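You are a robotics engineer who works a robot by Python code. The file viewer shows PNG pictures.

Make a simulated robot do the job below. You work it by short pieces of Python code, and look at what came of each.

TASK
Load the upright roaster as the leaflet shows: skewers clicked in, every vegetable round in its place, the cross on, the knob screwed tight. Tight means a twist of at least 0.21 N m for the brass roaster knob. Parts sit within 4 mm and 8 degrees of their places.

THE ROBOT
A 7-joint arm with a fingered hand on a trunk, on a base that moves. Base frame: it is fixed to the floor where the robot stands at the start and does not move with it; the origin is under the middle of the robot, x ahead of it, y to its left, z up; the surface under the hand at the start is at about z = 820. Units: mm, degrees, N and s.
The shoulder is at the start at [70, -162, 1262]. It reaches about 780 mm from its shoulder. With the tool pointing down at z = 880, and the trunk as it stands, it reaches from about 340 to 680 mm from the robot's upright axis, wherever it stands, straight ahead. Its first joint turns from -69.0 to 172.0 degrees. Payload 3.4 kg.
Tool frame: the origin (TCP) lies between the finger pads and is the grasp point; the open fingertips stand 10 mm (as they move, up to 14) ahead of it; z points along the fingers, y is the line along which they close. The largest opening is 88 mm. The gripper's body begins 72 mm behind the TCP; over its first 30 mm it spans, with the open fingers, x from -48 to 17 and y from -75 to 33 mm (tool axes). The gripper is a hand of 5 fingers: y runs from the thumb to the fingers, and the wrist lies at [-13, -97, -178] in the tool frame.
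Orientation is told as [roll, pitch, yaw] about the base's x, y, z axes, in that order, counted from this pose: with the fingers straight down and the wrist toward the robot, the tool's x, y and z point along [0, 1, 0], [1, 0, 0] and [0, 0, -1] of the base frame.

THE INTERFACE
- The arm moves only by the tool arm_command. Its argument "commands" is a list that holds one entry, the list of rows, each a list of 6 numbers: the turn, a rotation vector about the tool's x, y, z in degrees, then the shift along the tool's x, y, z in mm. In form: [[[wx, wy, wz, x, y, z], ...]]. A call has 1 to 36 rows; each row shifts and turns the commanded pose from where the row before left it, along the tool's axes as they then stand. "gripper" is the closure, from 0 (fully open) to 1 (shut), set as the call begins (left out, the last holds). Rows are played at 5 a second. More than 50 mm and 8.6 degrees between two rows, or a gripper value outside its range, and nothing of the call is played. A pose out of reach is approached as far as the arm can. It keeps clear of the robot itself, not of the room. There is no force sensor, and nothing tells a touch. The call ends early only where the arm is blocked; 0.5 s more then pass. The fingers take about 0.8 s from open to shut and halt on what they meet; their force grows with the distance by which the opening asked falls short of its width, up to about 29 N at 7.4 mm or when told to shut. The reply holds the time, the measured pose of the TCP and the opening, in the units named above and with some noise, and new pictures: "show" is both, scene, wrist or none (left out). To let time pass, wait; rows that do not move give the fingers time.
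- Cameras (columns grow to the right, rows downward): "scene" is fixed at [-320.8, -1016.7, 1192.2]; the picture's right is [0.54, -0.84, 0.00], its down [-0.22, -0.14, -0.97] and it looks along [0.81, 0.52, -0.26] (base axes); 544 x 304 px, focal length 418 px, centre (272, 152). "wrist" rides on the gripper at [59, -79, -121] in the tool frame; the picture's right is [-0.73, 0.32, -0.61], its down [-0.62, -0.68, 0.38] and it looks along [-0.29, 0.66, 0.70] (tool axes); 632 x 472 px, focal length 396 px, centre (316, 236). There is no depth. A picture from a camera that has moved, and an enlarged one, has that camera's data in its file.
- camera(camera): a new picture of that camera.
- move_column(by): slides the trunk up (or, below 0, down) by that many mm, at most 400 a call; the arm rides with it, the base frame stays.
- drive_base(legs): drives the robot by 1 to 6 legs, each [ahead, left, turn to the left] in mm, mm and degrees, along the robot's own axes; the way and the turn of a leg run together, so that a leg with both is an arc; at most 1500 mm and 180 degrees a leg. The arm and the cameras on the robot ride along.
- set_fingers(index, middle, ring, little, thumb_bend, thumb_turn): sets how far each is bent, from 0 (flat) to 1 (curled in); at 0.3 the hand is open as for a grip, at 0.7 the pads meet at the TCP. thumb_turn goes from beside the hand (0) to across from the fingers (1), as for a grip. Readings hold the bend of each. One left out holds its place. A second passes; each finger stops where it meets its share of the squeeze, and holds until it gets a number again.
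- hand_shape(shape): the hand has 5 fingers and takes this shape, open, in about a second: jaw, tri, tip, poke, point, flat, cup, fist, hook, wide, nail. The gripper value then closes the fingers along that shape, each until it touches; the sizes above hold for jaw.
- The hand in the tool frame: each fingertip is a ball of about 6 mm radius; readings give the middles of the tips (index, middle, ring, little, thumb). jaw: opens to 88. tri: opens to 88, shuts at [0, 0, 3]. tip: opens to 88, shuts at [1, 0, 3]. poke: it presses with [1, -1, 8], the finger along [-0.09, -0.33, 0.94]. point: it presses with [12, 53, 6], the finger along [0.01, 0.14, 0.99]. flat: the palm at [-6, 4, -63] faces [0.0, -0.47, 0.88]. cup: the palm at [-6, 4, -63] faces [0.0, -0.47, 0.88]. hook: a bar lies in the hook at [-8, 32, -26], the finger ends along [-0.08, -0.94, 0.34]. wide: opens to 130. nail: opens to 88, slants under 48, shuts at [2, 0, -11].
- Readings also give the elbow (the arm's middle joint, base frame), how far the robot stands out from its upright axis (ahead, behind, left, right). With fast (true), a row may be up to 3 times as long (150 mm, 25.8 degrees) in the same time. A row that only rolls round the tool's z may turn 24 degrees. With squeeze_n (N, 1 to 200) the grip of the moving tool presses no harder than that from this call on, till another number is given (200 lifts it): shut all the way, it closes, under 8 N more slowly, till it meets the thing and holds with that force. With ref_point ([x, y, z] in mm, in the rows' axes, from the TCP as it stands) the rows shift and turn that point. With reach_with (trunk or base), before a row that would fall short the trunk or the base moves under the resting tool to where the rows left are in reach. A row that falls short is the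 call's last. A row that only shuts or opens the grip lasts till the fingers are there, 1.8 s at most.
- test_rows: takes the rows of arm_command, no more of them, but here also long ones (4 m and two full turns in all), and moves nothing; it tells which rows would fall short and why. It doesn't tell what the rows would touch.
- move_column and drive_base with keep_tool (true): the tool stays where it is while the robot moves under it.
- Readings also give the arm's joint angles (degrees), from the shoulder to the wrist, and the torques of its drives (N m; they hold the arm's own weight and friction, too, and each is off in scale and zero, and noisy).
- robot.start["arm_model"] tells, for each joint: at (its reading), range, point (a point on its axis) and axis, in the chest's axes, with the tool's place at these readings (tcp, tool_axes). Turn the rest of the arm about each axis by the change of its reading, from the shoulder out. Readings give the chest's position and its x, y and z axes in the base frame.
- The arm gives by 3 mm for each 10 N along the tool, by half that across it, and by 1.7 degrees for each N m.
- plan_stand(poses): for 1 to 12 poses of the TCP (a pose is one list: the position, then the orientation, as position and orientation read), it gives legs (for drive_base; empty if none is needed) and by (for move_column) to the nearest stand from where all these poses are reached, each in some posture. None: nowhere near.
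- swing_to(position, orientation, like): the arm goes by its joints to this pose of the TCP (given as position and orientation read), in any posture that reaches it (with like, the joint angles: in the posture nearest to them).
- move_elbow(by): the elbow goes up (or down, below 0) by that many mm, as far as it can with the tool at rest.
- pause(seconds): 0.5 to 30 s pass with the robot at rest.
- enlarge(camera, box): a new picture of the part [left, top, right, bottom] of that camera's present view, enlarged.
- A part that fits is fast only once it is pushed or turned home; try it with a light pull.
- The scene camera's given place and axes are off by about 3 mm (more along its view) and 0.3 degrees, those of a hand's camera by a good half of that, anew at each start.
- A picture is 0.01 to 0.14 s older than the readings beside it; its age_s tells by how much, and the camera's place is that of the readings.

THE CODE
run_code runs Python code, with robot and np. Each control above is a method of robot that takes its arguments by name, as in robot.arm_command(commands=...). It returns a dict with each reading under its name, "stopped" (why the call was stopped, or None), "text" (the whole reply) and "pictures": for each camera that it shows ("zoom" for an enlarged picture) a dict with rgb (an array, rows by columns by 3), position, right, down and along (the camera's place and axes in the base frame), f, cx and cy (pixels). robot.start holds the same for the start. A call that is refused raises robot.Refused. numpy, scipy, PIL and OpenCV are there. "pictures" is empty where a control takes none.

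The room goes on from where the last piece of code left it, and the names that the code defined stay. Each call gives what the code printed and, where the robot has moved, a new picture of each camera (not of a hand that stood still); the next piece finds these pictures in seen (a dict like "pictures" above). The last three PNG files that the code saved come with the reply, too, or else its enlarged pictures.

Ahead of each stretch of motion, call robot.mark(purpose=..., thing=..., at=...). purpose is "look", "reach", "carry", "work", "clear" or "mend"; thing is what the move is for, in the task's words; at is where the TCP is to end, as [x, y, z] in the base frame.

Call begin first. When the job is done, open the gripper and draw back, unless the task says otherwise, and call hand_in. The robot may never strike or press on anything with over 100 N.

Request:
begin()

```text
The code runs in /workdir/runs/start0.
time: 0.0
position: [269.3, -441.7, 1060.8]
orientation: [0.1, 0.0, 0.0]
grip_width: 87.8
shape: jaw
bend: [0.3, 0.3, 0.3, 0.3, 0.3, 0.97]
fingertips: [[5.4, 48.9, 2.5], [-8.8, 50.1, 2.5], [-22.5, 49.7, -0.1], [-36.1, 47.6, -16.3], [0.2, -49.7, 0.4]]
joint angles: [71.1, 125.7, -87.6, 127.2, 89.3, -36.1, 2.6]
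joint torques: [-1.48, 3.66, 4.37, -0.75, -0.06, 0.55, -0.04]
elbow: [-79.7, -429.9, 1316.3]
trunk travel left (down, up): [-749.0, 191.0]
robot x, y, heading: [0.5, 1.1, 0.0]
stands out: [332.0, 261.0, 261.0, 507.0]
chest position: [-1.6, -2.5, 1263.1]
chest axes: [[1.0, 0.0, 0.0007], [0.0, 1.0, 0.0025], [-0.0007, -0.0025, 1.0]]
at 0 s; pictures: scene, wrist
```

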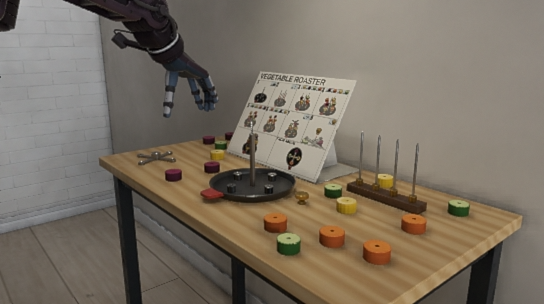

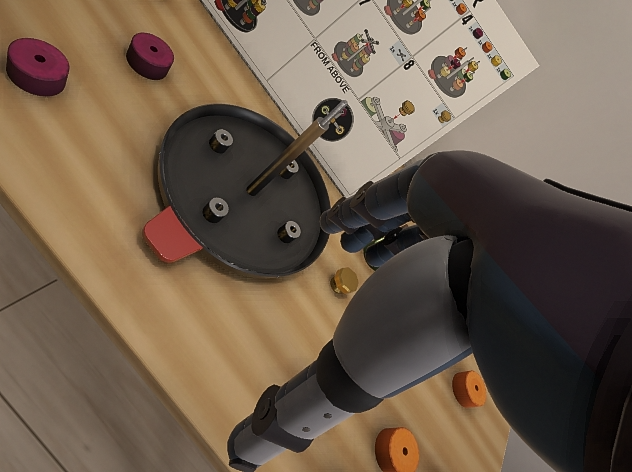

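```python
from PIL import Image
import json
print({k:v for k,v in robot.start.items() if k not in('pictures','text')})
for k,p in robot.start['pictures'].items():
    print(k,{a:b for a,b in p.items() if a!='rgb'})
r=robot.enlarge(camera='scene',box=[220,65,365,190])
print(r['text'])
z=r['pictures']['zoom']; print(z['rgb'].shape,{a:b for a,b in z.items() if a!='rgb'})
Image.fromarray(z['rgb']).save('leaf_scene.png')
r=robot.enlarge(camera='wrist',box=[200,0,545,200])
z=r['pictures']['zoom']; print(z['rgb'].shape)
Image.fromarray(z['rgb']).save('leaf_wrist.png')
```

```text
{'stopped': None, 'time': 0.0, 'position': [269.3, -441.7, 1060.8], 'orientation': [0.1, 0.0, 0.0], 'grip_width': 87.8, 'shape': 'jaw', 'bend': [0.3, 0.3, 0.3, 0.3, 0.3, 0.97], 'fingertips': [[5.4, 48.9, 2.5], [-8.8, 50.1, 2.5], [-22.5, 49.7, -0.1], [-36.1, 47.6, -16.3], [0.2, -49.7, 0.4]], 'joint angles': [71.1, 125.7, -87.6, 127.2, 89.3, -36.1, 2.6], 'joint torques': [-1.48, 3.66, 4.37, -0.75, -0.06, 0.55, -0.04], 'elbow': [-79.7, -429.9, 1316.3], 'trunk travel left (down, up)': [-749.0, 191.0], 'robot x, y, heading': [0.5, 1.1, 0.0], 'stands out': [332.0, 261.0, 261.0, 507.0], 'chest position': [-1.6, -2.5, 1263.1], 'chest axes': [[1.0, 0.0, 0.0007], [0.0, 1.0, 0.0025], [-0.0007, -0.0025, 1.0]], 'arm_model': {'at': [71.09, 125.69, -87.57, 127.19, 89.26, -36.06, 2.57], 'range': [[-66.0, 170.0], [-23.0, 147.0], [-147.0, 147.0], [2.0, 144.0], [-164.0, 164.0], [-81.0, 81.0], [-172.0, 172.0]], 'point': [[70.9, -92.0, 0.2], [70.9, -158.6, 0.3], [19.8, -233.8, 18.1], [-77.3, -426.0, 53.2], [3.5, -452.3, 29.2], [173.2, -447.7, -22.7], [206.3, -447.9, -66.6]], 'axis': [[0.0, -1.0, 0.0025], [-0.3248, -0.0023, -0.9458], [-0.5517, -0.8117, 0.1915], [0.2919, 0.0271, 0.9561], [0.9559, 0.0259, -0.2926], [0.0365,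 -0.9989, 0.0307], [0.6012, -0.0026, -0.7991]], 'slides': [False, False, False, False, False, False, False], 'tcp': [269.9, -435.7, -200.6], 'tool_axes': [[-0.0006, 1.0, -0.0037], [1.0, 0.0006, -0.0008], [-0.0008, -0.0037, -1.0]]}}
scene {'position': array([ -320.8, -1016.7,  1192.2]), 'right': array([ 0.5412, -0.8409,  0.    ]), 'down': array([-0.22  , -0.1416, -0.9652]), 'along': array([ 0.8116,  0.5223, -0.2616]), 'f': 417.6, 'cx': 272.0, 'cy': 152.0, 'age_s': 0.083}
wrist {'position': array([ 189.1, -382.9, 1180.5]), 'right': array([ 0.3217, -0.7267,  0.607 ]), 'down': array([-0.6809, -0.623 , -0.385 ]), 'along': array([ 0.6579, -0.2894, -0.6952]), 'f': 395.9, 'cx': 316.0, 'cy': 236.0, 'age_s': 0.098}
2.43 times; it has an f, cx and cy of its own
(304, 544, 3) {'position': array([ -320.8, -1016.7,  1192.2]), 'right': array([ 0.5412, -0.8409,  0.    ]), 'down': array([-0.22  , -0.1416, -0.9652]), 'along': array([ 0.8116,  0.5223, -0.2616]), 'f': 1015.6, 'cx': 222.1, 'cy': 211.6, 'age_s': 0.083}
(472, 632, 3)
at 0 s; pictures: leaf_scene.png, leaf_wrist.png
```

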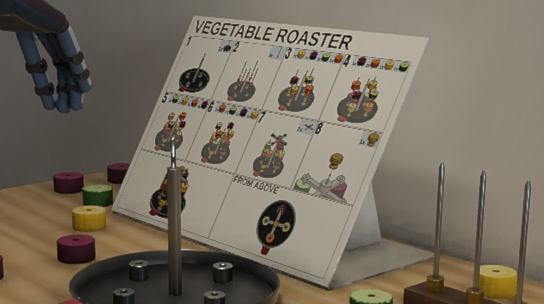

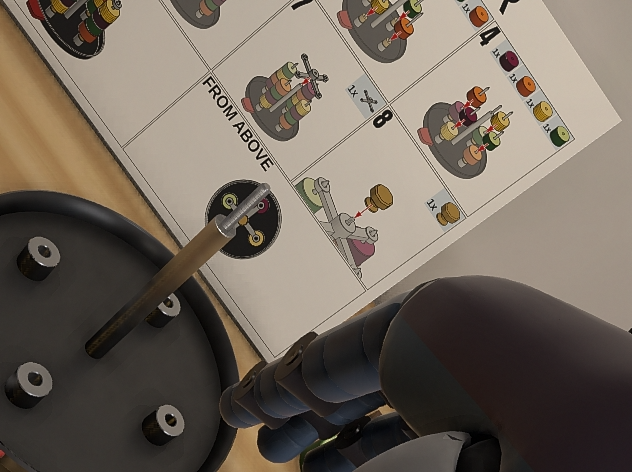

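```python
def zoom(cam,box,name=None,scale=2):
    r=robot.enlarge(camera=cam,box=box)
    z=r['pictures']['zoom']
    if name:
        im=Image.fromarray(z['rgb']); im=im.resize((int(im.width*scale),int(im.height*scale)),Image.LANCZOS); im.save(name)
    return z
z1=zoom('scene',[245,75,335,125],'a.png')
z2=zoom('scene',[275,80,365,130],'b.png')
z3=zoom('scene',[232,105,332,160],'c.png')
```

```text
at 0 s; pictures: a.png, b.png, c.png
```

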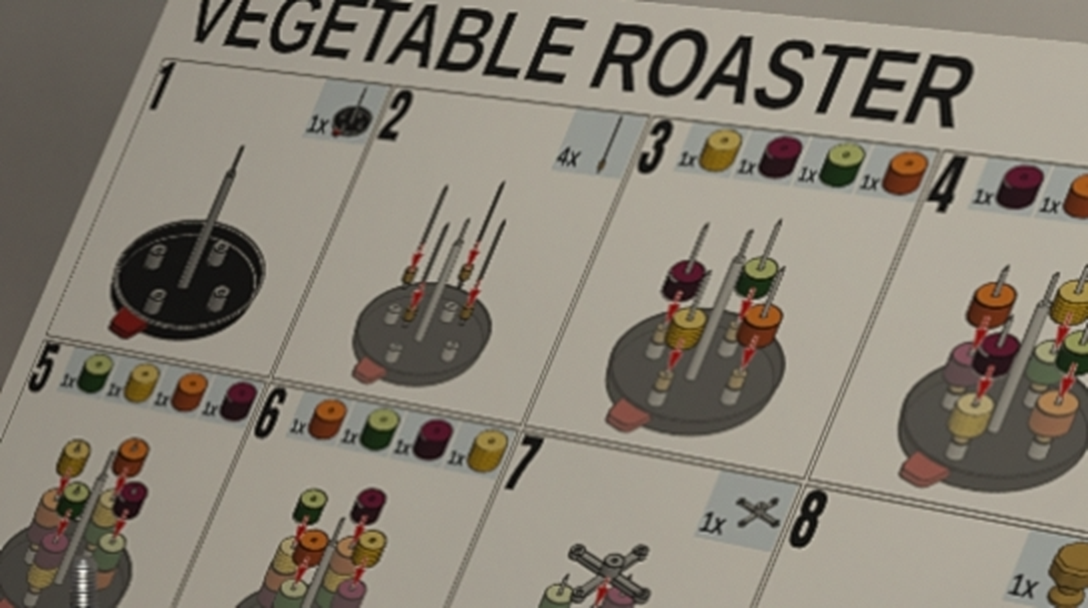

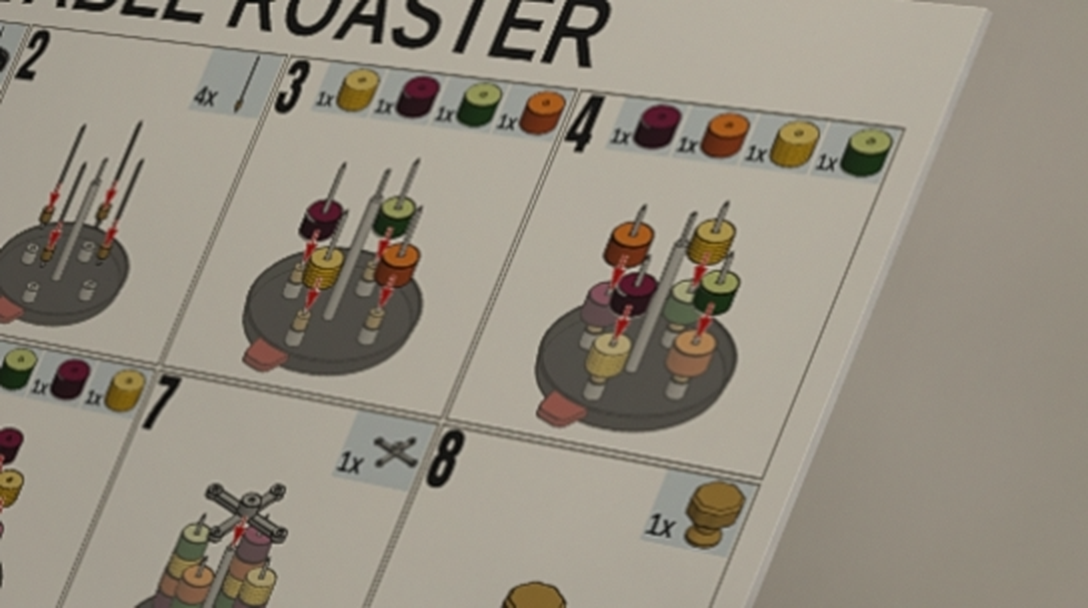

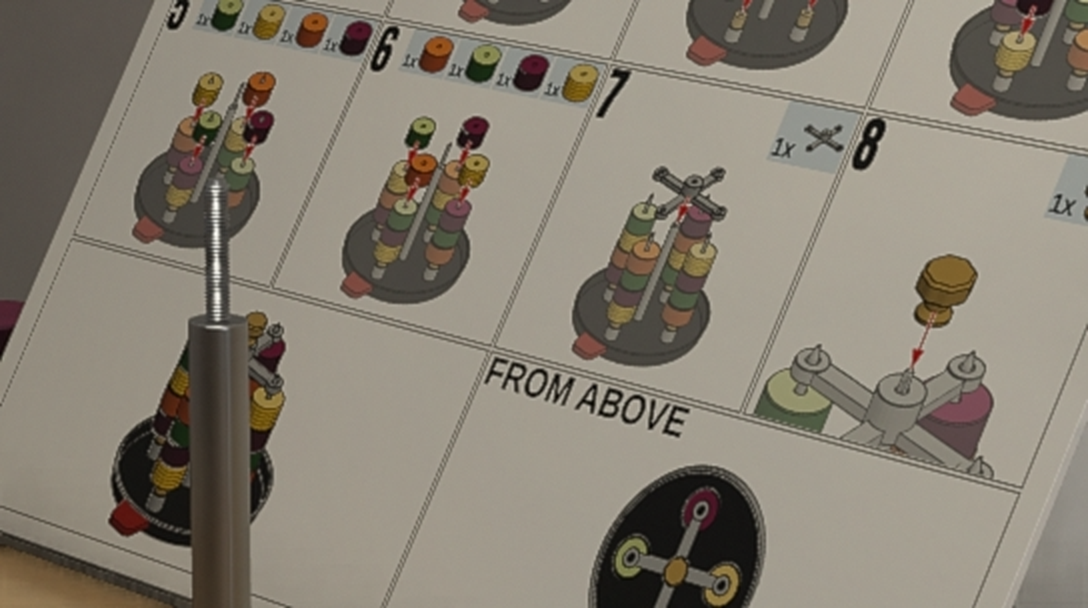

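```python
z1=zoom('scene',[238,105,293,138],'a.png')
z2=zoom('scene',[262,135,332,180],'b.png')
z3=zoom('wrist',[200,0,380,150],'c.png')
```

```text
at 0 s; pictures: a.png, b.png, c.png
```

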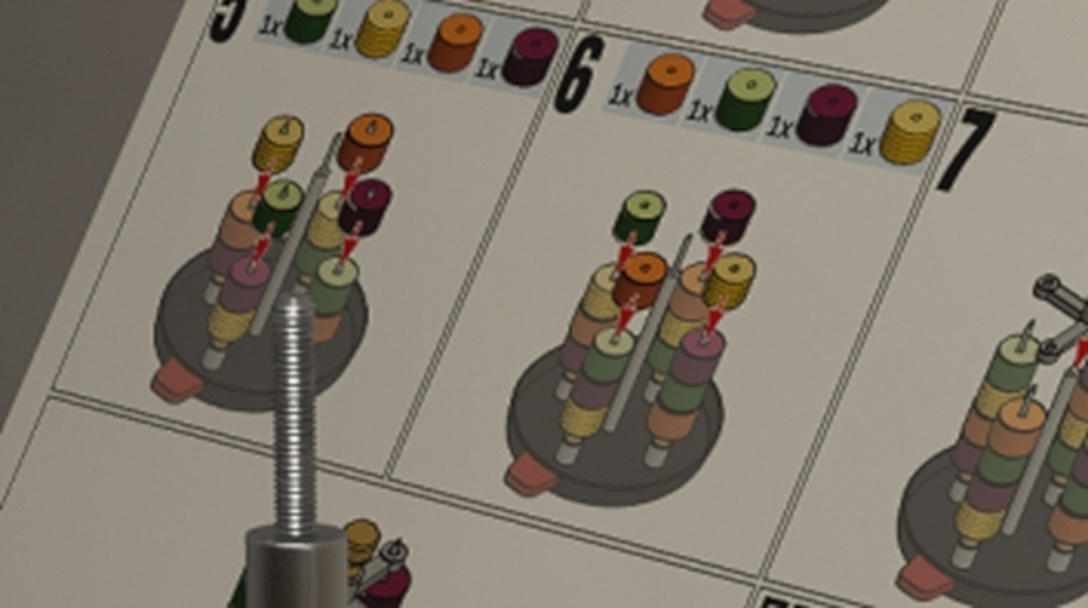

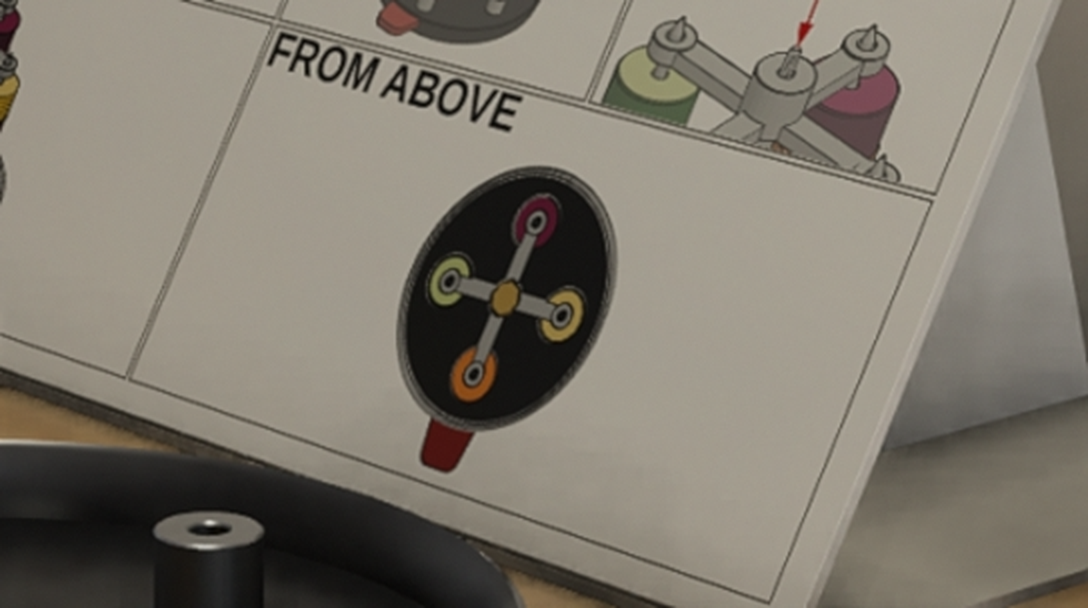

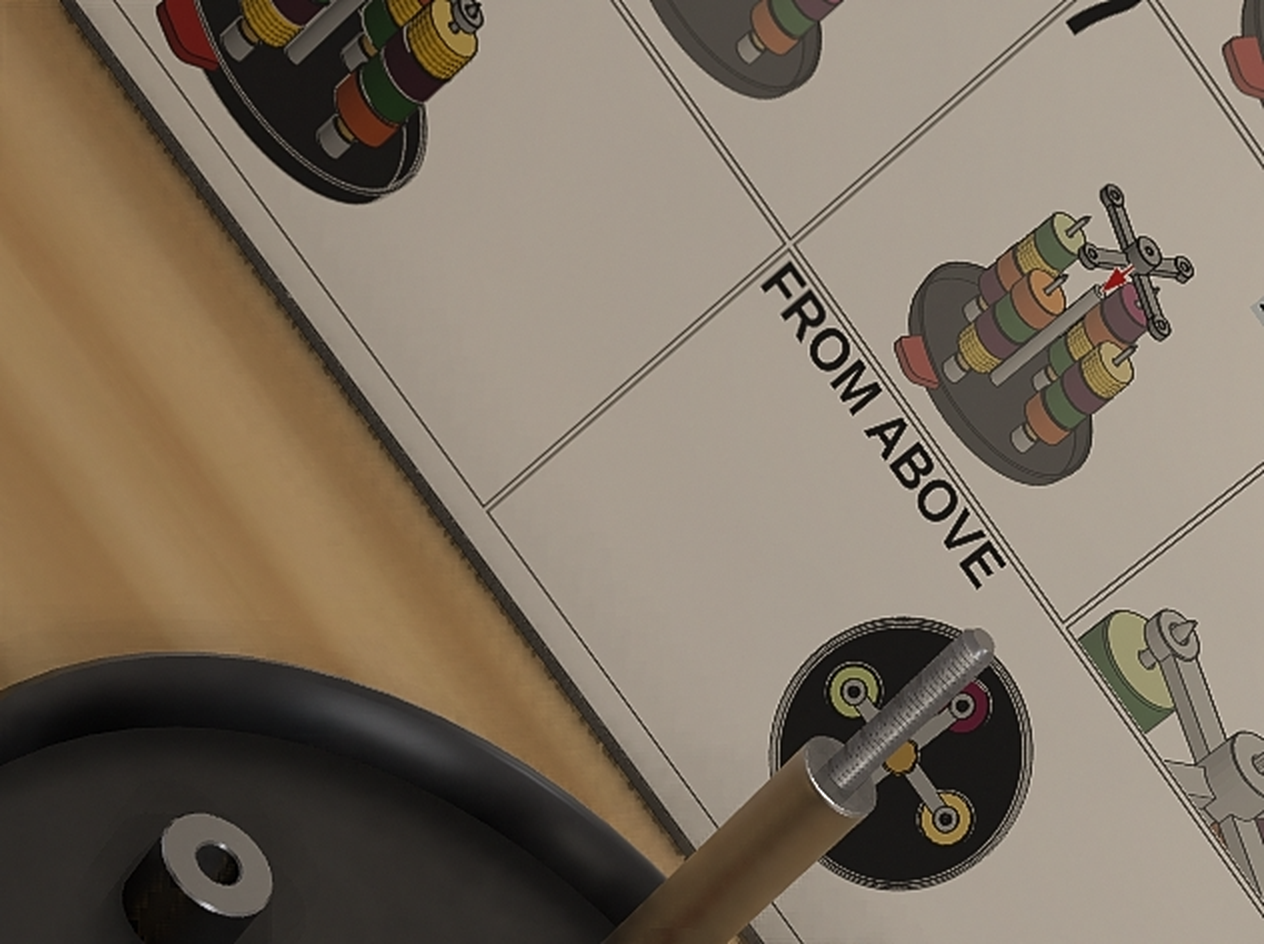

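```python
zA=zoom('scene',[125,120,255,195],'a.png')
zB=zoom('scene',[190,115,340,215],'b.png')
zC=zoom('scene',[315,120,485,240],'c.png')
```

```text
at 0 s; pictures: a.png, b.png, c.png
```

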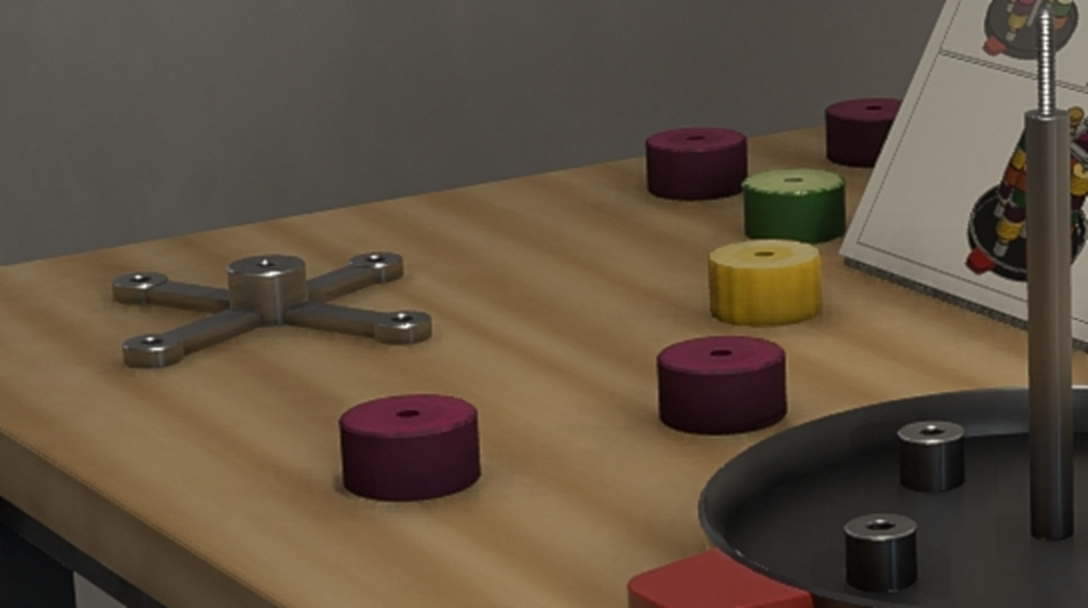

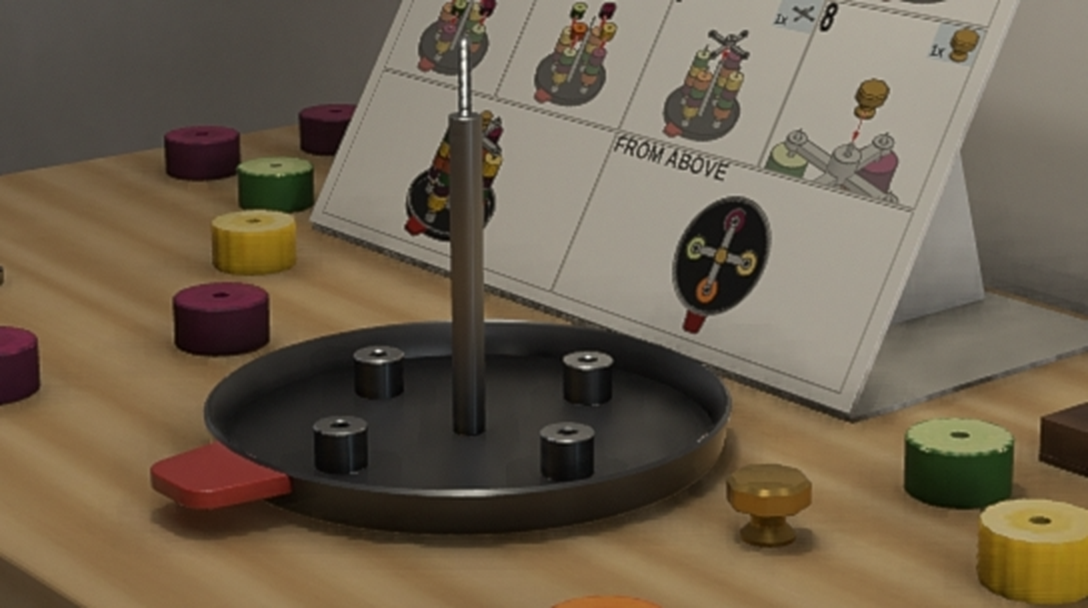

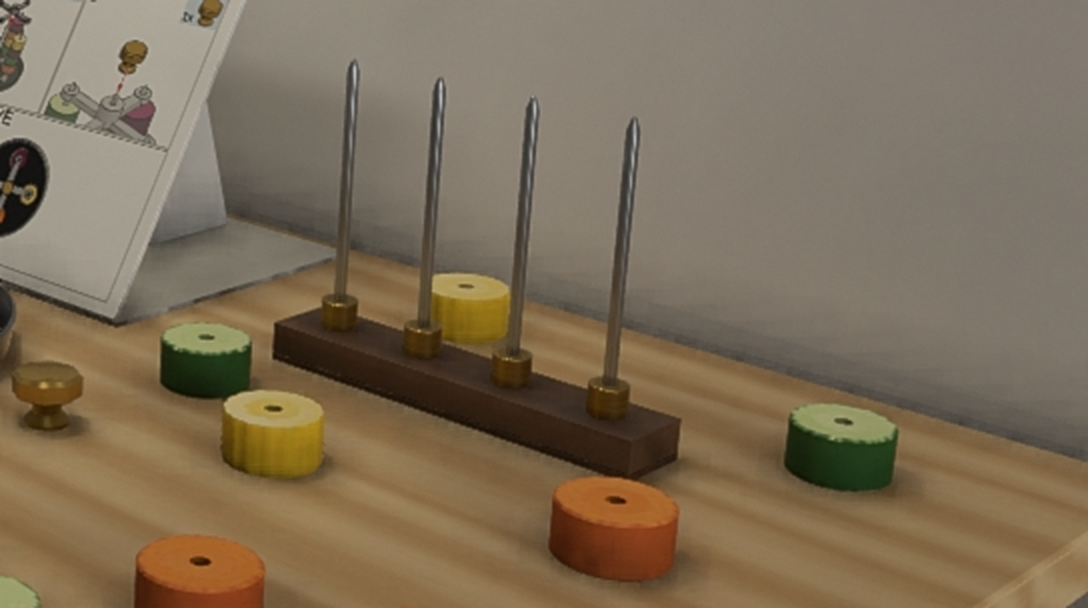

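```python
import cv2
from scipy.spatial.transform import Rotation as Rot
np.set_printoptions(precision=2,suppress=True,linewidth=160)
def ray(p,u,v):
    d=np.array(p['along'])+np.array(p['right'])*(u-p['cx'])/p['f']+np.array(p['down'])*(v-p['cy'])/p['f']
    return np.array(p['position'],float),d/np.linalg.norm(d)
def bp(p,u,v,z):
    o,d=ray(p,u,v); return o+d*(z-o[2])/d[2]
def proj(p,X):
    d=np.array(X,float)-p['position']; w=d@p['along']
    return np.stack([p['cx']+p['f']*(d@p['right'])/w,p['cy']+p['f']*(d@p['down'])/w],-1)
def tri(rays):
    A=np.zeros((3,3));b=np.zeros(3)
    for o,d in rays:
        M=np.eye(3)-np.outer(d,d);A+=M;b+=M@o
    X=np.linalg.solve(A,b)
    return X,[round(float(np.linalg.norm(np.cross(X-o,d))),2) for o,d in rays]
S0=robot.start['pictures']['scene'];W0=robot.start['pictures']['wrist']
wA=zoom('wrist',[140,80,360,290],'a.png')
wB=zoom('wrist',[0,10,200,130],'b.png')
zD=zoom('scene',[250,185,440,280],'c.png')
for n,(u,v) in dict(tl=(99,158),tr=(522,216)).items(): print(n,bp(S0,u,v,820))
for n,(u,v) in dict(p1=(408,413),p2=(721,353),y=(764,254),g=(793,180),p3=(696,137),p4=(873,107)).items(): print(n,bp(zA,u/2,v/2,840))
for n,(u,v) in dict(g=(206,338),y=(274,408),y2=(466,286),g2=(844,422),o=(616,499),o2=(200,561)).items(): print(n,bp(zC,u/2,v/2,840))
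```

```text
tl [468.59 156.95 820.  ]
tr [  680.65 -1019.26   820.  ]
p1 [ 456.04 -192.36  840.  ]
p2 [ 568.03 -235.36  840.  ]
y [ 682.53 -159.41  840.  ]
g [785.03 -89.78 840.  ]
p3 [825.08   0.57 840.  ]
p4 [918.84 -28.5  840.  ]
g [ 578.54 -617.81  840.  ]
y [ 511.24 -681.77  840.  ]
y2 [ 725.23 -698.62  840.  ]
g2 [ 630.99 -898.15  840.  ]
o [ 494.23 -835.7   840.  ]
o2 [ 352.65 -719.25  840.  ]
at 0 s; pictures: a.png, b.png, c.png
```

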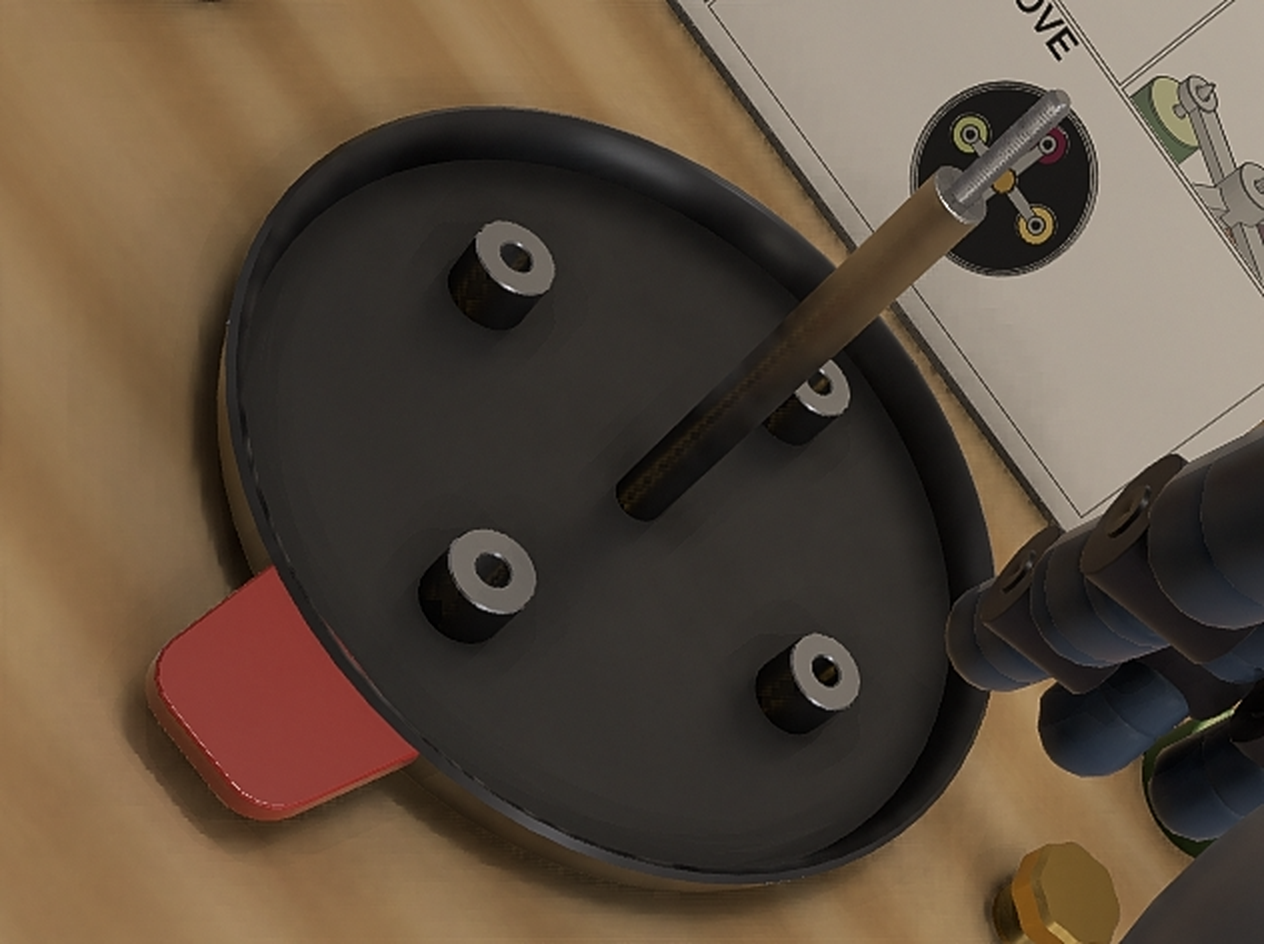

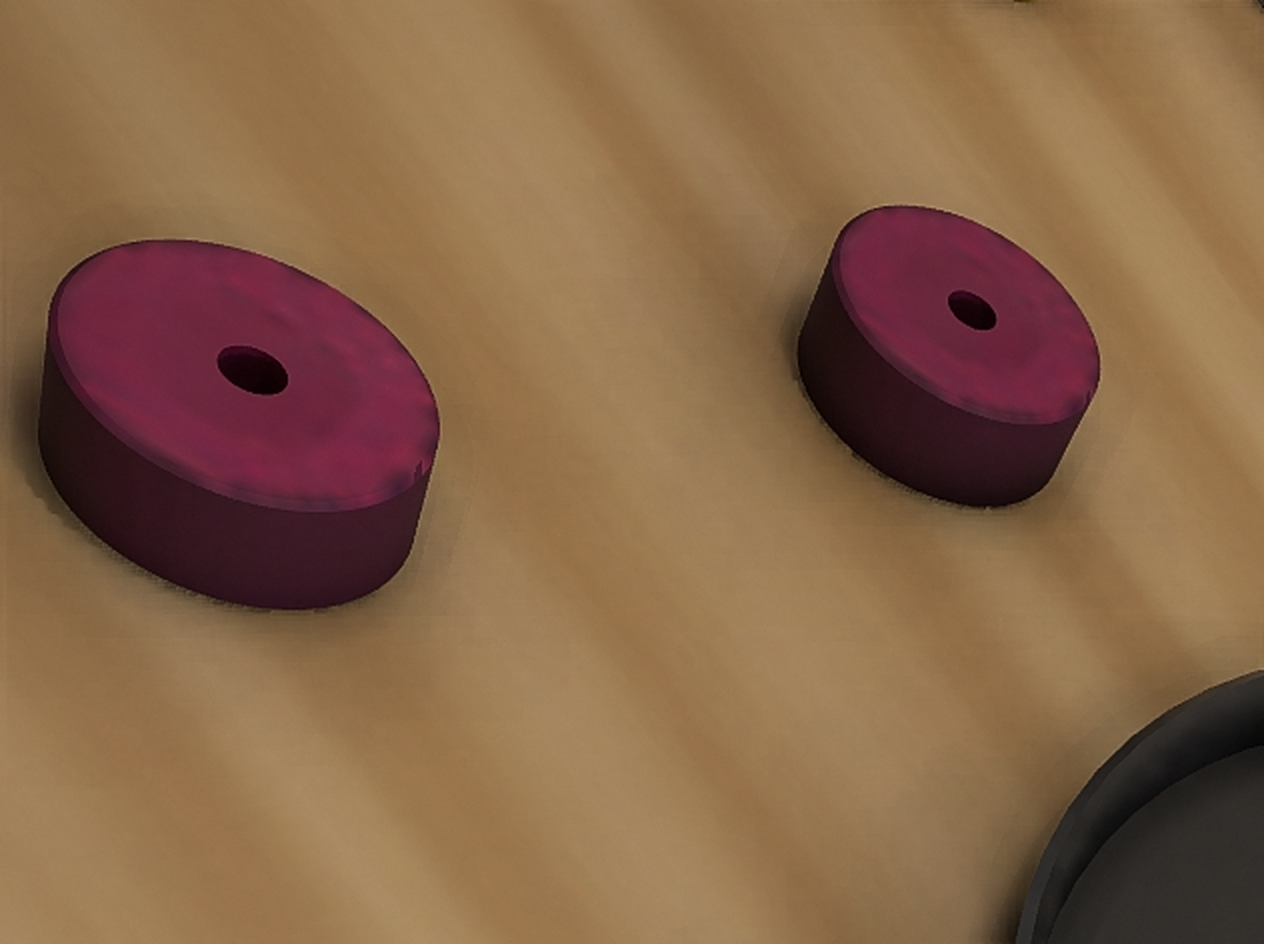

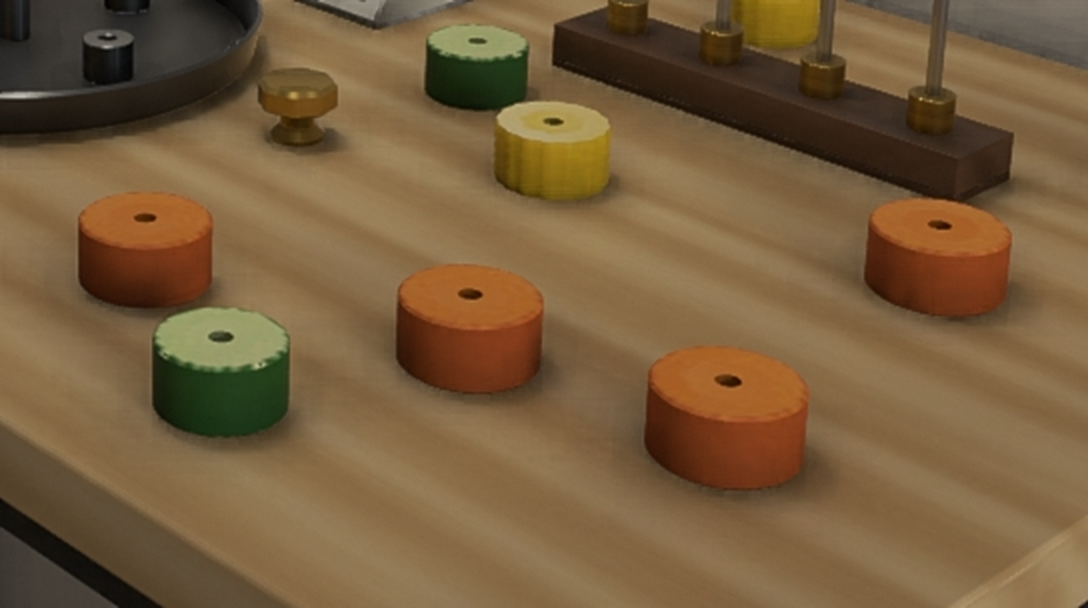

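```python
pairs=dict(F=((340,425),(492,571)),L=((379,353),(516,257)),B=((588,358),(820,383)),R=((568,431),(825,668)),sh=((465,116),(961,195)),tip=((464,40),(1058,100)),knob=((769,476),(1073,893)))
P={}
for n,(a,b) in pairs.items():
    X,e=tri([ray(zB,a[0]/2,a[1]/2),ray(wA,b[0]/2,b[1]/2)]);P[n]=X;print(n,X,e)
for n,a,b in [('p1',(408,413),(253,370)),('p2',(721,353),(972,310))]:
    X,e=tri([ray(zA,a[0]/2,a[1]/2),ray(wB,b[0]/2,b[1]/2)]);P[n]=X;print(n,X,e)
for n,a,b in [('o1',(470,294),(470,389)),('o2',(220,337),(405,452))]:
    pass
for n,(u,v) in dict(o_a=(145,217),g_a=(220,337),o_b=(470,294),o_c=(728,380),o_d=(939,225),y=(553,121),g=(478,41)).items(): print(n,bp(zD,u/2,v/2,842))
print(bp(W0,405,452,842),bp(W0,476,388,842))
# top-down map
def topdown(p,z,x0=150,x1=1050,y0=-1100,y1=250,s=1.0):
    xs=np.arange(x1,x0,-1/s);ys=np.arange(y1,y0,-1/s)
    X,Y=np.meshgrid(xs,ys,indexing='ij')
    uv=proj(p,np.stack([X,Y,np.full_like(X,z)],-1)).astype(np.float32)
    return cv2.remap(p['rgb'],uv[...,0]-.5,uv[...,1]-.5,cv2.INTER_LINEAR)
Image.fromarray(topdown(S0,820)).save('a.png')
Image.fromarray(topdown(W0,820)).save('b.png')
```

```text
F [ 443.79 -408.3   846.36] [2.59, 2.59]
L [ 524.97 -366.16  847.46] [2.57, 2.57]
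B [ 566.22 -448.44  848.47] [2.38, 2.38]
R [ 487.   -489.94  846.76] [2.4, 2.4]
sh [ 504.59 -428.27  966.11] [2.64, 2.64]
tip [ 504.64 -427.89  997.48] [2.41, 2.41]
knob [ 483.41 -583.1   847.18] [1.48, 1.48]
p1 [ 447.5  -205.81  845.83] [3.14, 3.14]
p2 [ 555.63 -249.7   847.41] [3.12, 3.12]
o_a [ 342.58 -597.81  842.  ]
g_a [ 277.39 -667.25  842.  ]
o_b [ 348.58 -720.97  842.  ]
o_c [ 336.96 -812.57  842.  ]
o_d [ 488.16 -836.62  842.  ]
y [ 506.12 -683.47  842.  ]
g [ 574.45 -620.06  842.  ]
[ 347.05 -731.91  842.  ] [ 487.27 -848.59  842.  ]
at 0 s; pictures: a.png, b.png
```

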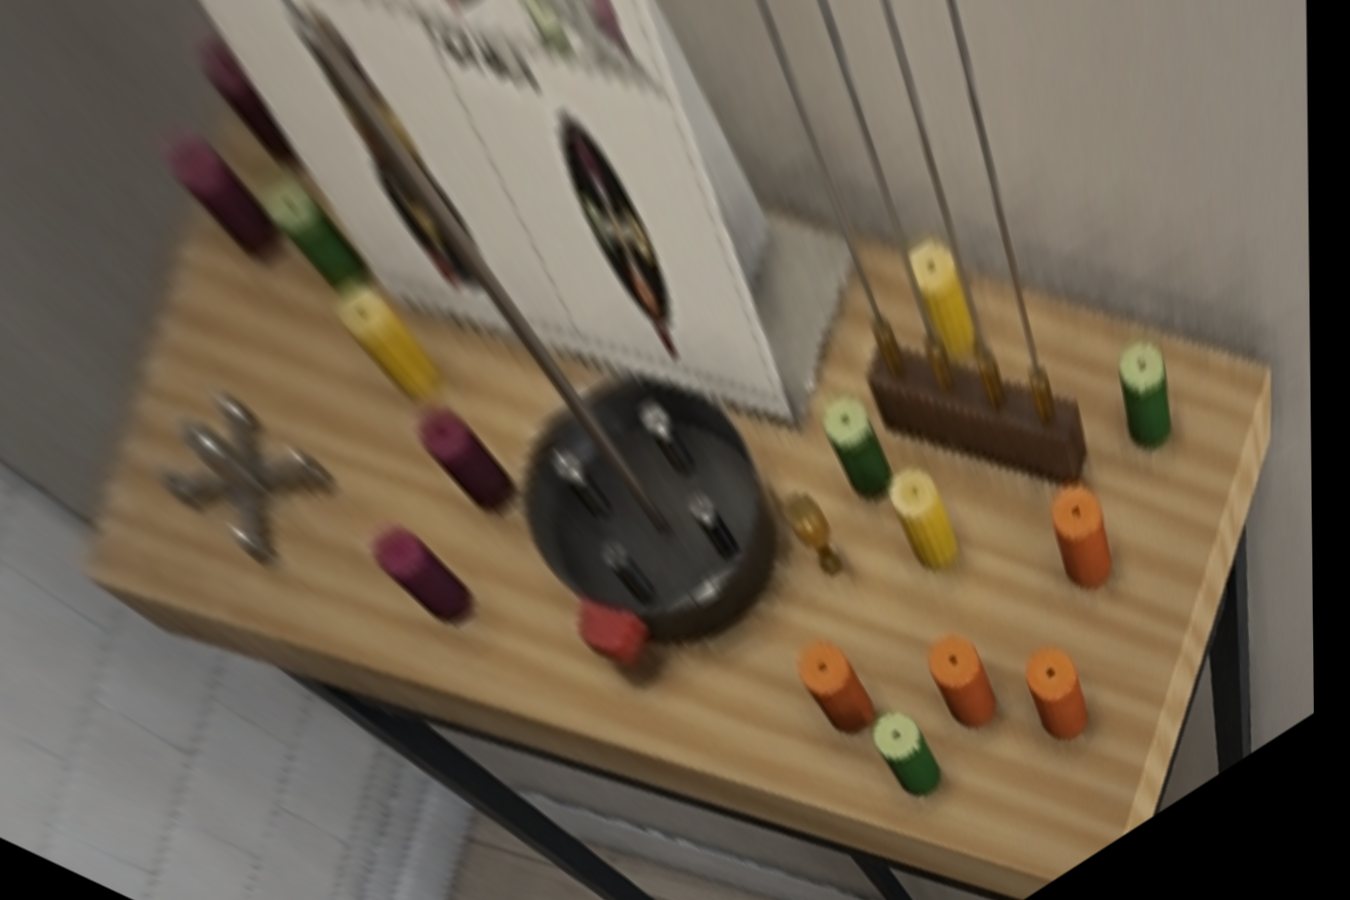

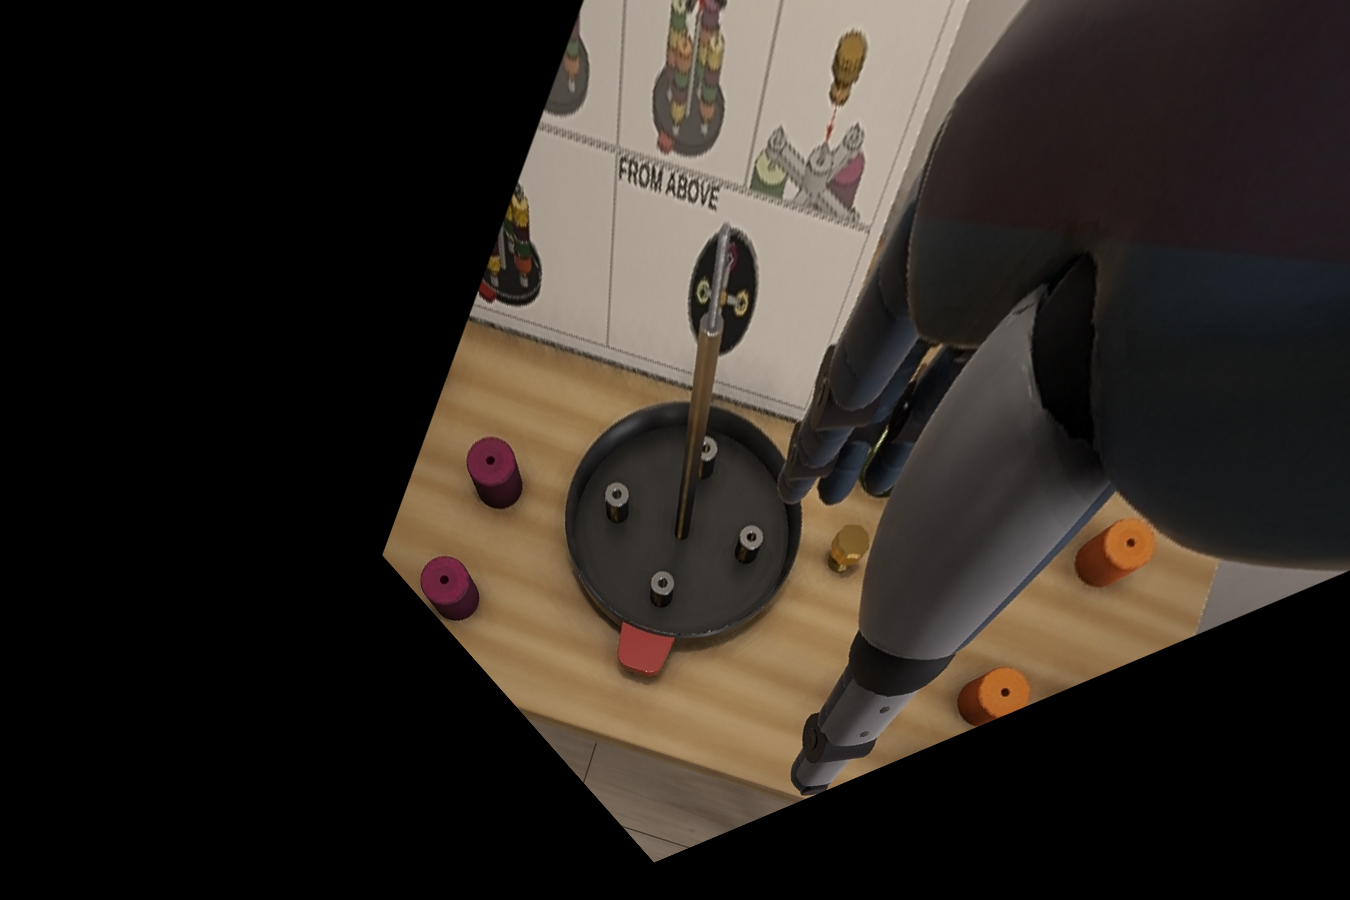

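```python
import time
for i in range(4):
    r=robot.camera(camera='wrist'); p=r['pictures']['wrist']
    print({k:v for k,v in r.items() if k not in ('pictures',)}, p['position'],p['along']*1000)
r=robot.test_rows(commands=[[[0,0,0,0,0,0]]]);print(r)
print([m for m in dir(robot) if not m.startswith('_')])
```

```text
{'stopped': None, 'text': 'taken', 'taken': ''} [ 189.1 -382.9 1180.5] [ 657.9 -289.4 -695.2]
{'stopped': None, 'text': 'taken', 'taken': ''} [ 189.1 -382.9 1180.5] [ 657.9 -289.4 -695.2]
{'stopped': None, 'text': 'taken', 'taken': ''} [ 189.1 -382.9 1180.5] [ 657.9 -289.4 -695.2]
{'stopped': None, 'text': 'taken', 'taken': ''} [ 189.1 -382.9 1180.5] [ 657.9 -289.4 -695.2]
{'stopped': None, 'text': 'every row is in reach\nfingertips at the last pose, as now bent (base frame): [[318.0, -435.0, 1058.0], [319.0, -449.0, 1057.0], [319.0, -463.0, 1060.0], [317.0, -476.0, 1076.0], [219.0, -440.0, 1059.0]]', 'every row is in reach': '', 'fingertips at the last pose, as now bent (base frame)': [[318.0, -435.0, 1058.0], [319.0, -449.0, 1057.0], [319.0, -463.0, 1060.0], [317.0, -476.0, 1076.0], [219.0, -440.0, 1059.0]], 'pictures': {}}
['Refused', 'start']
at 0 s; pictures: scene, wrist
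```

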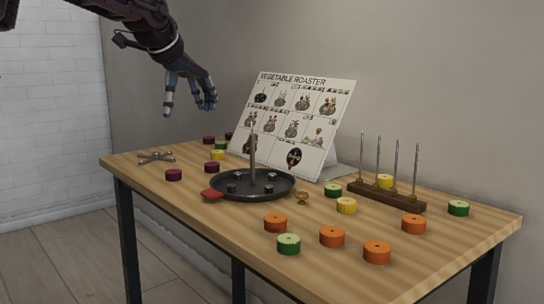

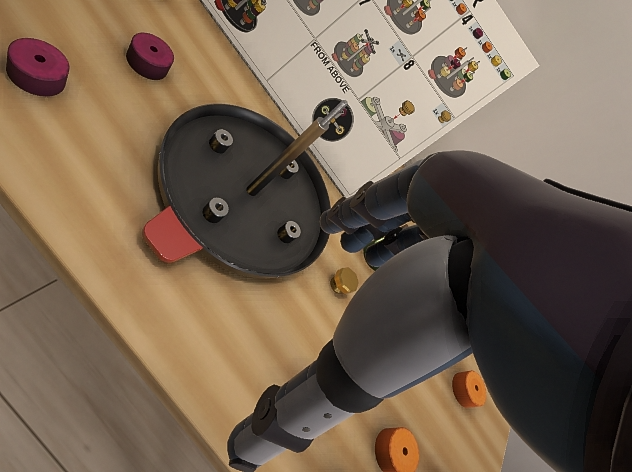

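```python
R0=np.array([[0,1,0],[1,0,0],[0,0,-1.]])
def Rof(o): return Rot.from_euler('xyz',o,degrees=True).as_matrix()@R0
def oof(R): return Rot.from_matrix(R@R0.T).as_euler('xyz',degrees=True)
AM=robot.start['arm_model']
q0=np.array(AM['at']);PT=np.array(AM['point']);AX=np.array(AM['axis']);AX/=np.linalg.norm(AX,axis=1)[:,None]
RNG=np.array(AM['range']);T0=np.array(AM['tcp']);RT0=np.array(AM['tool_axes']).T
def fk(q):
    R=np.eye(3);t=np.zeros(3);pts=[];axs=[]
    for i in range(7):
        pts.append(R@PT[i]+t);axs.append(R@AX[i])
        Ri=Rot.from_rotvec(AX[i]*np.radians(q[i]-q0[i])).as_matrix()
        t=t+R@(PT[i]-Ri@PT[i]);R=R@Ri
    return R@T0+t,R@RT0,np.array(pts),np.array(axs)
def ik(p,R,q,it=60,null=0.0):
    q=np.array(q,float)
    for k in range(it):
        t,Rt,pts,axs=fk(q)
        e=np.r_[p-t,200*Rot.from_matrix(R@Rt.T).as_rotvec()]
        if np.linalg.norm(e)<0.3 and k>3: break
        J=np.vstack([np.cross(axs,t-pts).T,200*axs.T])
        mid=RNG.mean(1);half=(RNG[:,1]-RNG[:,0])/2
        w=1/(1+20*(np.abs(q-mid)/half)**12)
        Jw=J*w
        dq=w*(Jw.T@np.linalg.solve(Jw@Jw.T+np.eye(6)*25,e))
        dq=np.degrees(dq);m=np.abs(dq).max()
        if m>15:dq*=15/m
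        q=np.clip(q+dq,RNG[:,0],RNG[:,1])
    return q,np.linalg.norm(e)
print(fk(np.zeros(7))[2],fk(np.zeros(7))[3])
print(fk([90,90,0,0,0,0,0])[2])
r=robot.test_rows(commands=[[[0,0,90,100,0,0]]]);print(r['text'])
C0=np.array([505,-428.,0]);TH=np.radians(-18)
U=np.array([np.cos(TH),np.sin(TH),0]);V=np.array([-np.sin(TH),np.cos(TH),0])
def uv(u,v,z=0): return C0+U*u+V*v+np.array([0,0,z])
def touv(X): d=np.array(X)-C0; return np.array([d@U,d@V,X[2]])
print(robot.plan_stand(poses=[list(uv(285,-199,835))+[0,0,-18],list(uv(261,-415,835))+[0,0,-30],list(uv(0,65,1020))+[0,0,0]])['text'])
print(robot.plan_stand(poses=[list(uv(262,488,835))+[0,0,-18],list(uv(0,-65,1020))+[0,0,-18]])['text'])
print(robot.plan_stand(poses=[list(uv(262,488,835))+[0,0,0],list(uv(261,-415,835))+[0,0,-40]])['text'])
```

```text
[[  70.9   -92.      0.2 ]
 [  70.84 -158.6     0.34]
 [  70.83 -158.83  -92.3 ]
 [  99.16 -159.36 -308.63]
 [  70.62 -159.48 -392.19]
 [  70.53 -159.9  -569.7 ]
 [  70.55 -160.09 -624.68]] [[ 0. -1.  0.]
 [-1.  0.  0.]
 [-0. -0. -1.]
 [-0. -1.  0.]
 [-0. -0. -1.]
 [-0. -1.  0.]
 [-0. -0. -1.]]
[[  70.9   -92.      0.2 ]
 [  70.92 -158.6     0.3 ]
 [  70.92 -251.24    0.59]
 [  70.96 -467.48   29.61]
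 [  71.02 -551.13    1.33]
 [  71.04 -728.65    1.82]
 [  70.99 -783.63    2.01]]
would fall short: row 1 (row 1: joint 4 at its end (1 is at the shoulder); short by 67.0 mm and 59.0 degrees; the last pose is in reach with the trunk moved by 100.0 mm; with reach_with the robot looks for a place from which the rows are in reach)
fingertips at the last pose, as now bent (base frame): [[274.0, -389.0, 1058.0], [260.0, -390.0, 1057.0], [246.0, -390.0, 1060.0], [233.0, -388.0, 1076.0], [269.0, -290.0, 1059.0]]
legs: [[225.0, -450.0, 0.0]]
by: 0.0
legs: [[225.0, 0.0, 0.0], [0.0, 0.0, 30.0]]
by: -200.0
legs: [[300.0, -225.0, 0.0], [0.0, 0.0, 15.0]]
by: -200.0
at 0 s; pictures: scene, wrist
```

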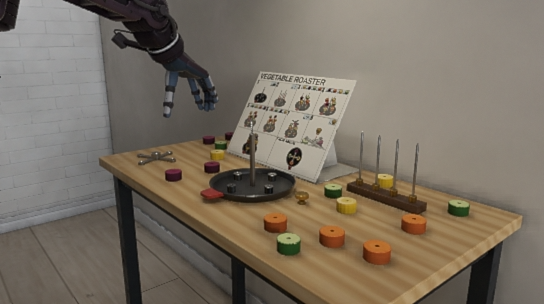

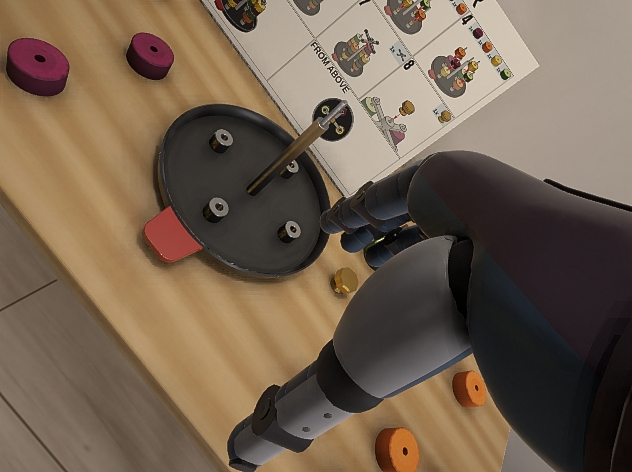

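```python
SH=np.array([70.9,-158.6,0.3]);WR=np.array([173.2,-447.7,-22.7])
WT=RT0.T@(WR-T0);print(WT)
tz,Rz0,ptz,axz=fk(np.zeros(7))
Wz=tz+Rz0@WT;Ez=ptz[3]
q4s=np.linspace(0,146,293)
def w_of(q4): 
    return Ez+Rot.from_rotvec(np.outer(np.radians(q4),[0,-1,0])).apply(Wz-Ez)-SH
d4=np.linalg.norm(w_of(q4s),axis=1);print(d4[::20], q4s[d4.argmax()])
i4=d4.argmax()
def ik_all(p,R,nsw=72):
    W=p+R@WT-SH;d=np.linalg.norm(W)
    if d>d4[i4] or d<d4[-1]: return None
    q4=np.interp(-d,-d4[i4:],q4s[i4:]);w=w_of(np.array([q4]))[0]
    ax=np.cross(w,W);Ra=Rot.from_rotvec(ax/np.linalg.norm(ax)*np.arccos(np.clip(w@W/d/d,-1,1)))
    Rs=Rot.from_rotvec(np.outer(np.linspace(0,2*np.pi,nsw,endpoint=False),W/d))*Ra
    e=-Rs.as_euler('YXZ',degrees=True)
    e2=np.c_[e[:,0]+180,180-e[:,1],e[:,2]+180];e2=(e2+180)%360-180
    Rw=(Rs*Rot.from_rotvec([0,-np.radians(q4),0])).inv()*Rot.from_matrix(R@Rz0.T)
    f=-Rw.as_euler('ZYZ',degrees=True)
    f2=np.c_[f[:,0]+180,-f[:,1],f[:,2]+180];f2=(f2+180)%360-180
    el=Rs.apply(Ez-SH)+SH
    Q=np.vstack([np.c_[a,np.full(nsw,q4),b] for a in(e,e2) for b in (f,f2)])
    return Q,np.tile(el,(4,1))
Q,el=ik_all(T0,RT0);print(Q[np.abs(Q-q0).sum(1).argmin()],q0)
def margin(P_,yaw,bx,by,h,cz,pitch=0):
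    Rb=Rot.from_euler('z',h,degrees=True).as_matrix()
    o=ik_all(Rb.T@(P_-np.array([bx,by,cz])),Rb.T@Rof([0,0,yaw]),36)
    if o is None: return -99,None
    Q,el=o
    m=np.minimum(Q-RNG[:,0],RNG[:,1]-Q).min(1)
    m=np.where(Q[:,5]<0,m,-50)
    m=np.where((el[:,2]+cz>1000)&(el[:,1]<-130),m,-50)
    m=np.minimum(m,Q[:,3]-25)
    i=m.argmax();return m[i],Q[i]
def report(bu,bv,h,cz,T):
    b=uv(bu,bv);print('stand',b[:2],h,cz)
    yaws=list(range(-90,121,15));print(' '*10,*['%4d'%y for y in yaws])
    for n,t in T.items():
        print('%10s'%n,*['%4d'%margin(uv(*t),y,b[0],b[1],h,cz)[0] for y in yaws])
TR=dict(sk1=(235,-307,945),sk1up=(235,-307,1040),sk4=(235,-157,945),sk4up=(235,-157,1060),Fup=(-65,0,1060),Bup=(65,0,1060),F=(-65,0,935),y2=(285,-199,835),g2=(261,-415,835),oc=(-43,-424,835),ga=(-145,-305,835),oa=(-104,-219,835),p1=(-124,193,835),p2=(-7,185,835),yl=(78,293,835))
report(-500,-60,0,1200,TR)
report(-500,-120,25,1170,TR)
```

```text
[ -12.6   -96.85 -177.78]
[570.   572.81 571.29 565.45 555.34 541.03 522.64 500.32 474.23 444.59 411.62 375.61 336.85 295.67 252.47] 11.5
[ 69.94 125.72 -87.25 127.17  89.48 -35.17   2.43] [ 71.09 125.69 -87.57 127.19  89.26 -36.06   2.57]
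stand [  10.93 -330.55] 0 1200
            -90  -75  -60  -45  -30  -15    0   15   30   45   60   75   90  105  120
       sk1  -99    8   20   26   26   22   11  -99  -99  -99  -99  -99  -99  -99  -99
     sk1up  -99   13   24   28   29   25   15  -99  -99  -99  -99  -99  -99  -99  -99
       sk4  -99   -3   18   24   30   32   27   18   -3  -99  -99  -99  -99  -99  -99
     sk4up  -99    3   14   16   20   29   29   21    3  -99  -99  -99  -99  -99  -99
       Fup    0    5    7    9    9   11    9    9   11   16   21   27   27   23   13
       Bup   -3    0    6    9   11   15   20   29   30   34   31   23   16    4   -7
         F    0    3    4    7    4    8   11   12   14   18   23   29   36   28   23
        y2  -99  -99  -99  -99  -99  -99  -99  -99  -99  -99  -99  -99  -99  -99  -99
        g2  -99  -99  -99  -99  -99  -99  -99  -99  -99  -99  -99  -99  -99  -99  -99
        oc   20   21   28   32   35   40   46   27   25   27   20   12    5    0   -3
        ga   -6   -6    1    3    5    8   12   16   21   26   31   33   32   15   14
        oa   -2   -5   -7   -3    4    7    9   13   17   23   28   33   34   24   21
        p1  -50  -50  -50  -50  -50  -50   -2   12   24   32   37   38   37   33   27
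        p2  -99  -99  -50  -50  -50    6   21   27   34   38   37   35   25  -50  -99
        yl  -99  -99  -99  -99  -99  -99  -99  -99  -99  -99  -99  -99  -99  -99  -99
stand [  -7.61 -387.62] 25 1170
            -90  -75  -60  -45  -30  -15    0   15   30   45   60   75   90  105  120
       sk1   27   38   39   39   41   44   38   28   12  -99  -99  -99  -99  -99  -99
     sk1up   22   32   39   40   38   35   38   28   12  -99  -99  -99  -99  -99  -99
       sk4   18   29   29   28   30   32   33   37   34   20  -99  -99  -99  -99  -99
     sk4up    9   22   26   27   29   32   32   31   24   14  -99  -99  -99  -99  -99
       Fup   -5   -4   -3    0    0    4    2    2    4    7   12   18   24   24   15
       Bup  -10   -4   -3    3    7   15   19   25   32   32   31   26   17    9    0
         F   -6   -3    0   -1   -1    4    2    1    3    7   12   17   24   30   21
        y2  -99  -99    0   14   18   17    8  -99  -99  -99  -99  -99  -99  -99  -99
        g2  -99  -99   -2    2   -5  -99  -99  -99  -99  -99  -99  -99  -99  -99  -99
        oc   23   21   20   22   25   23   15   25   26   21   21   16   10    7    5
        ga  -99  -99  -99  -99  -99   -1    3    7   12   16   18   21   24   28   28
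        oa    1    0  -99  -99  -99  -99   -1    2    6   11   16   20   25   28   28
        p1  -25  -18   -9   -6    5    9    9   11   17   25   34   40   45   42   35
        p2  -50   -3    3    4   11   12   16   23   32   39   42   43   41   31   17
        yl  -99  -99  -99  -99  -99  -99  -50    7    8    0  -99  -99  -99  -99  -99
at 0 s; pictures: none, as the robot has not moved
```

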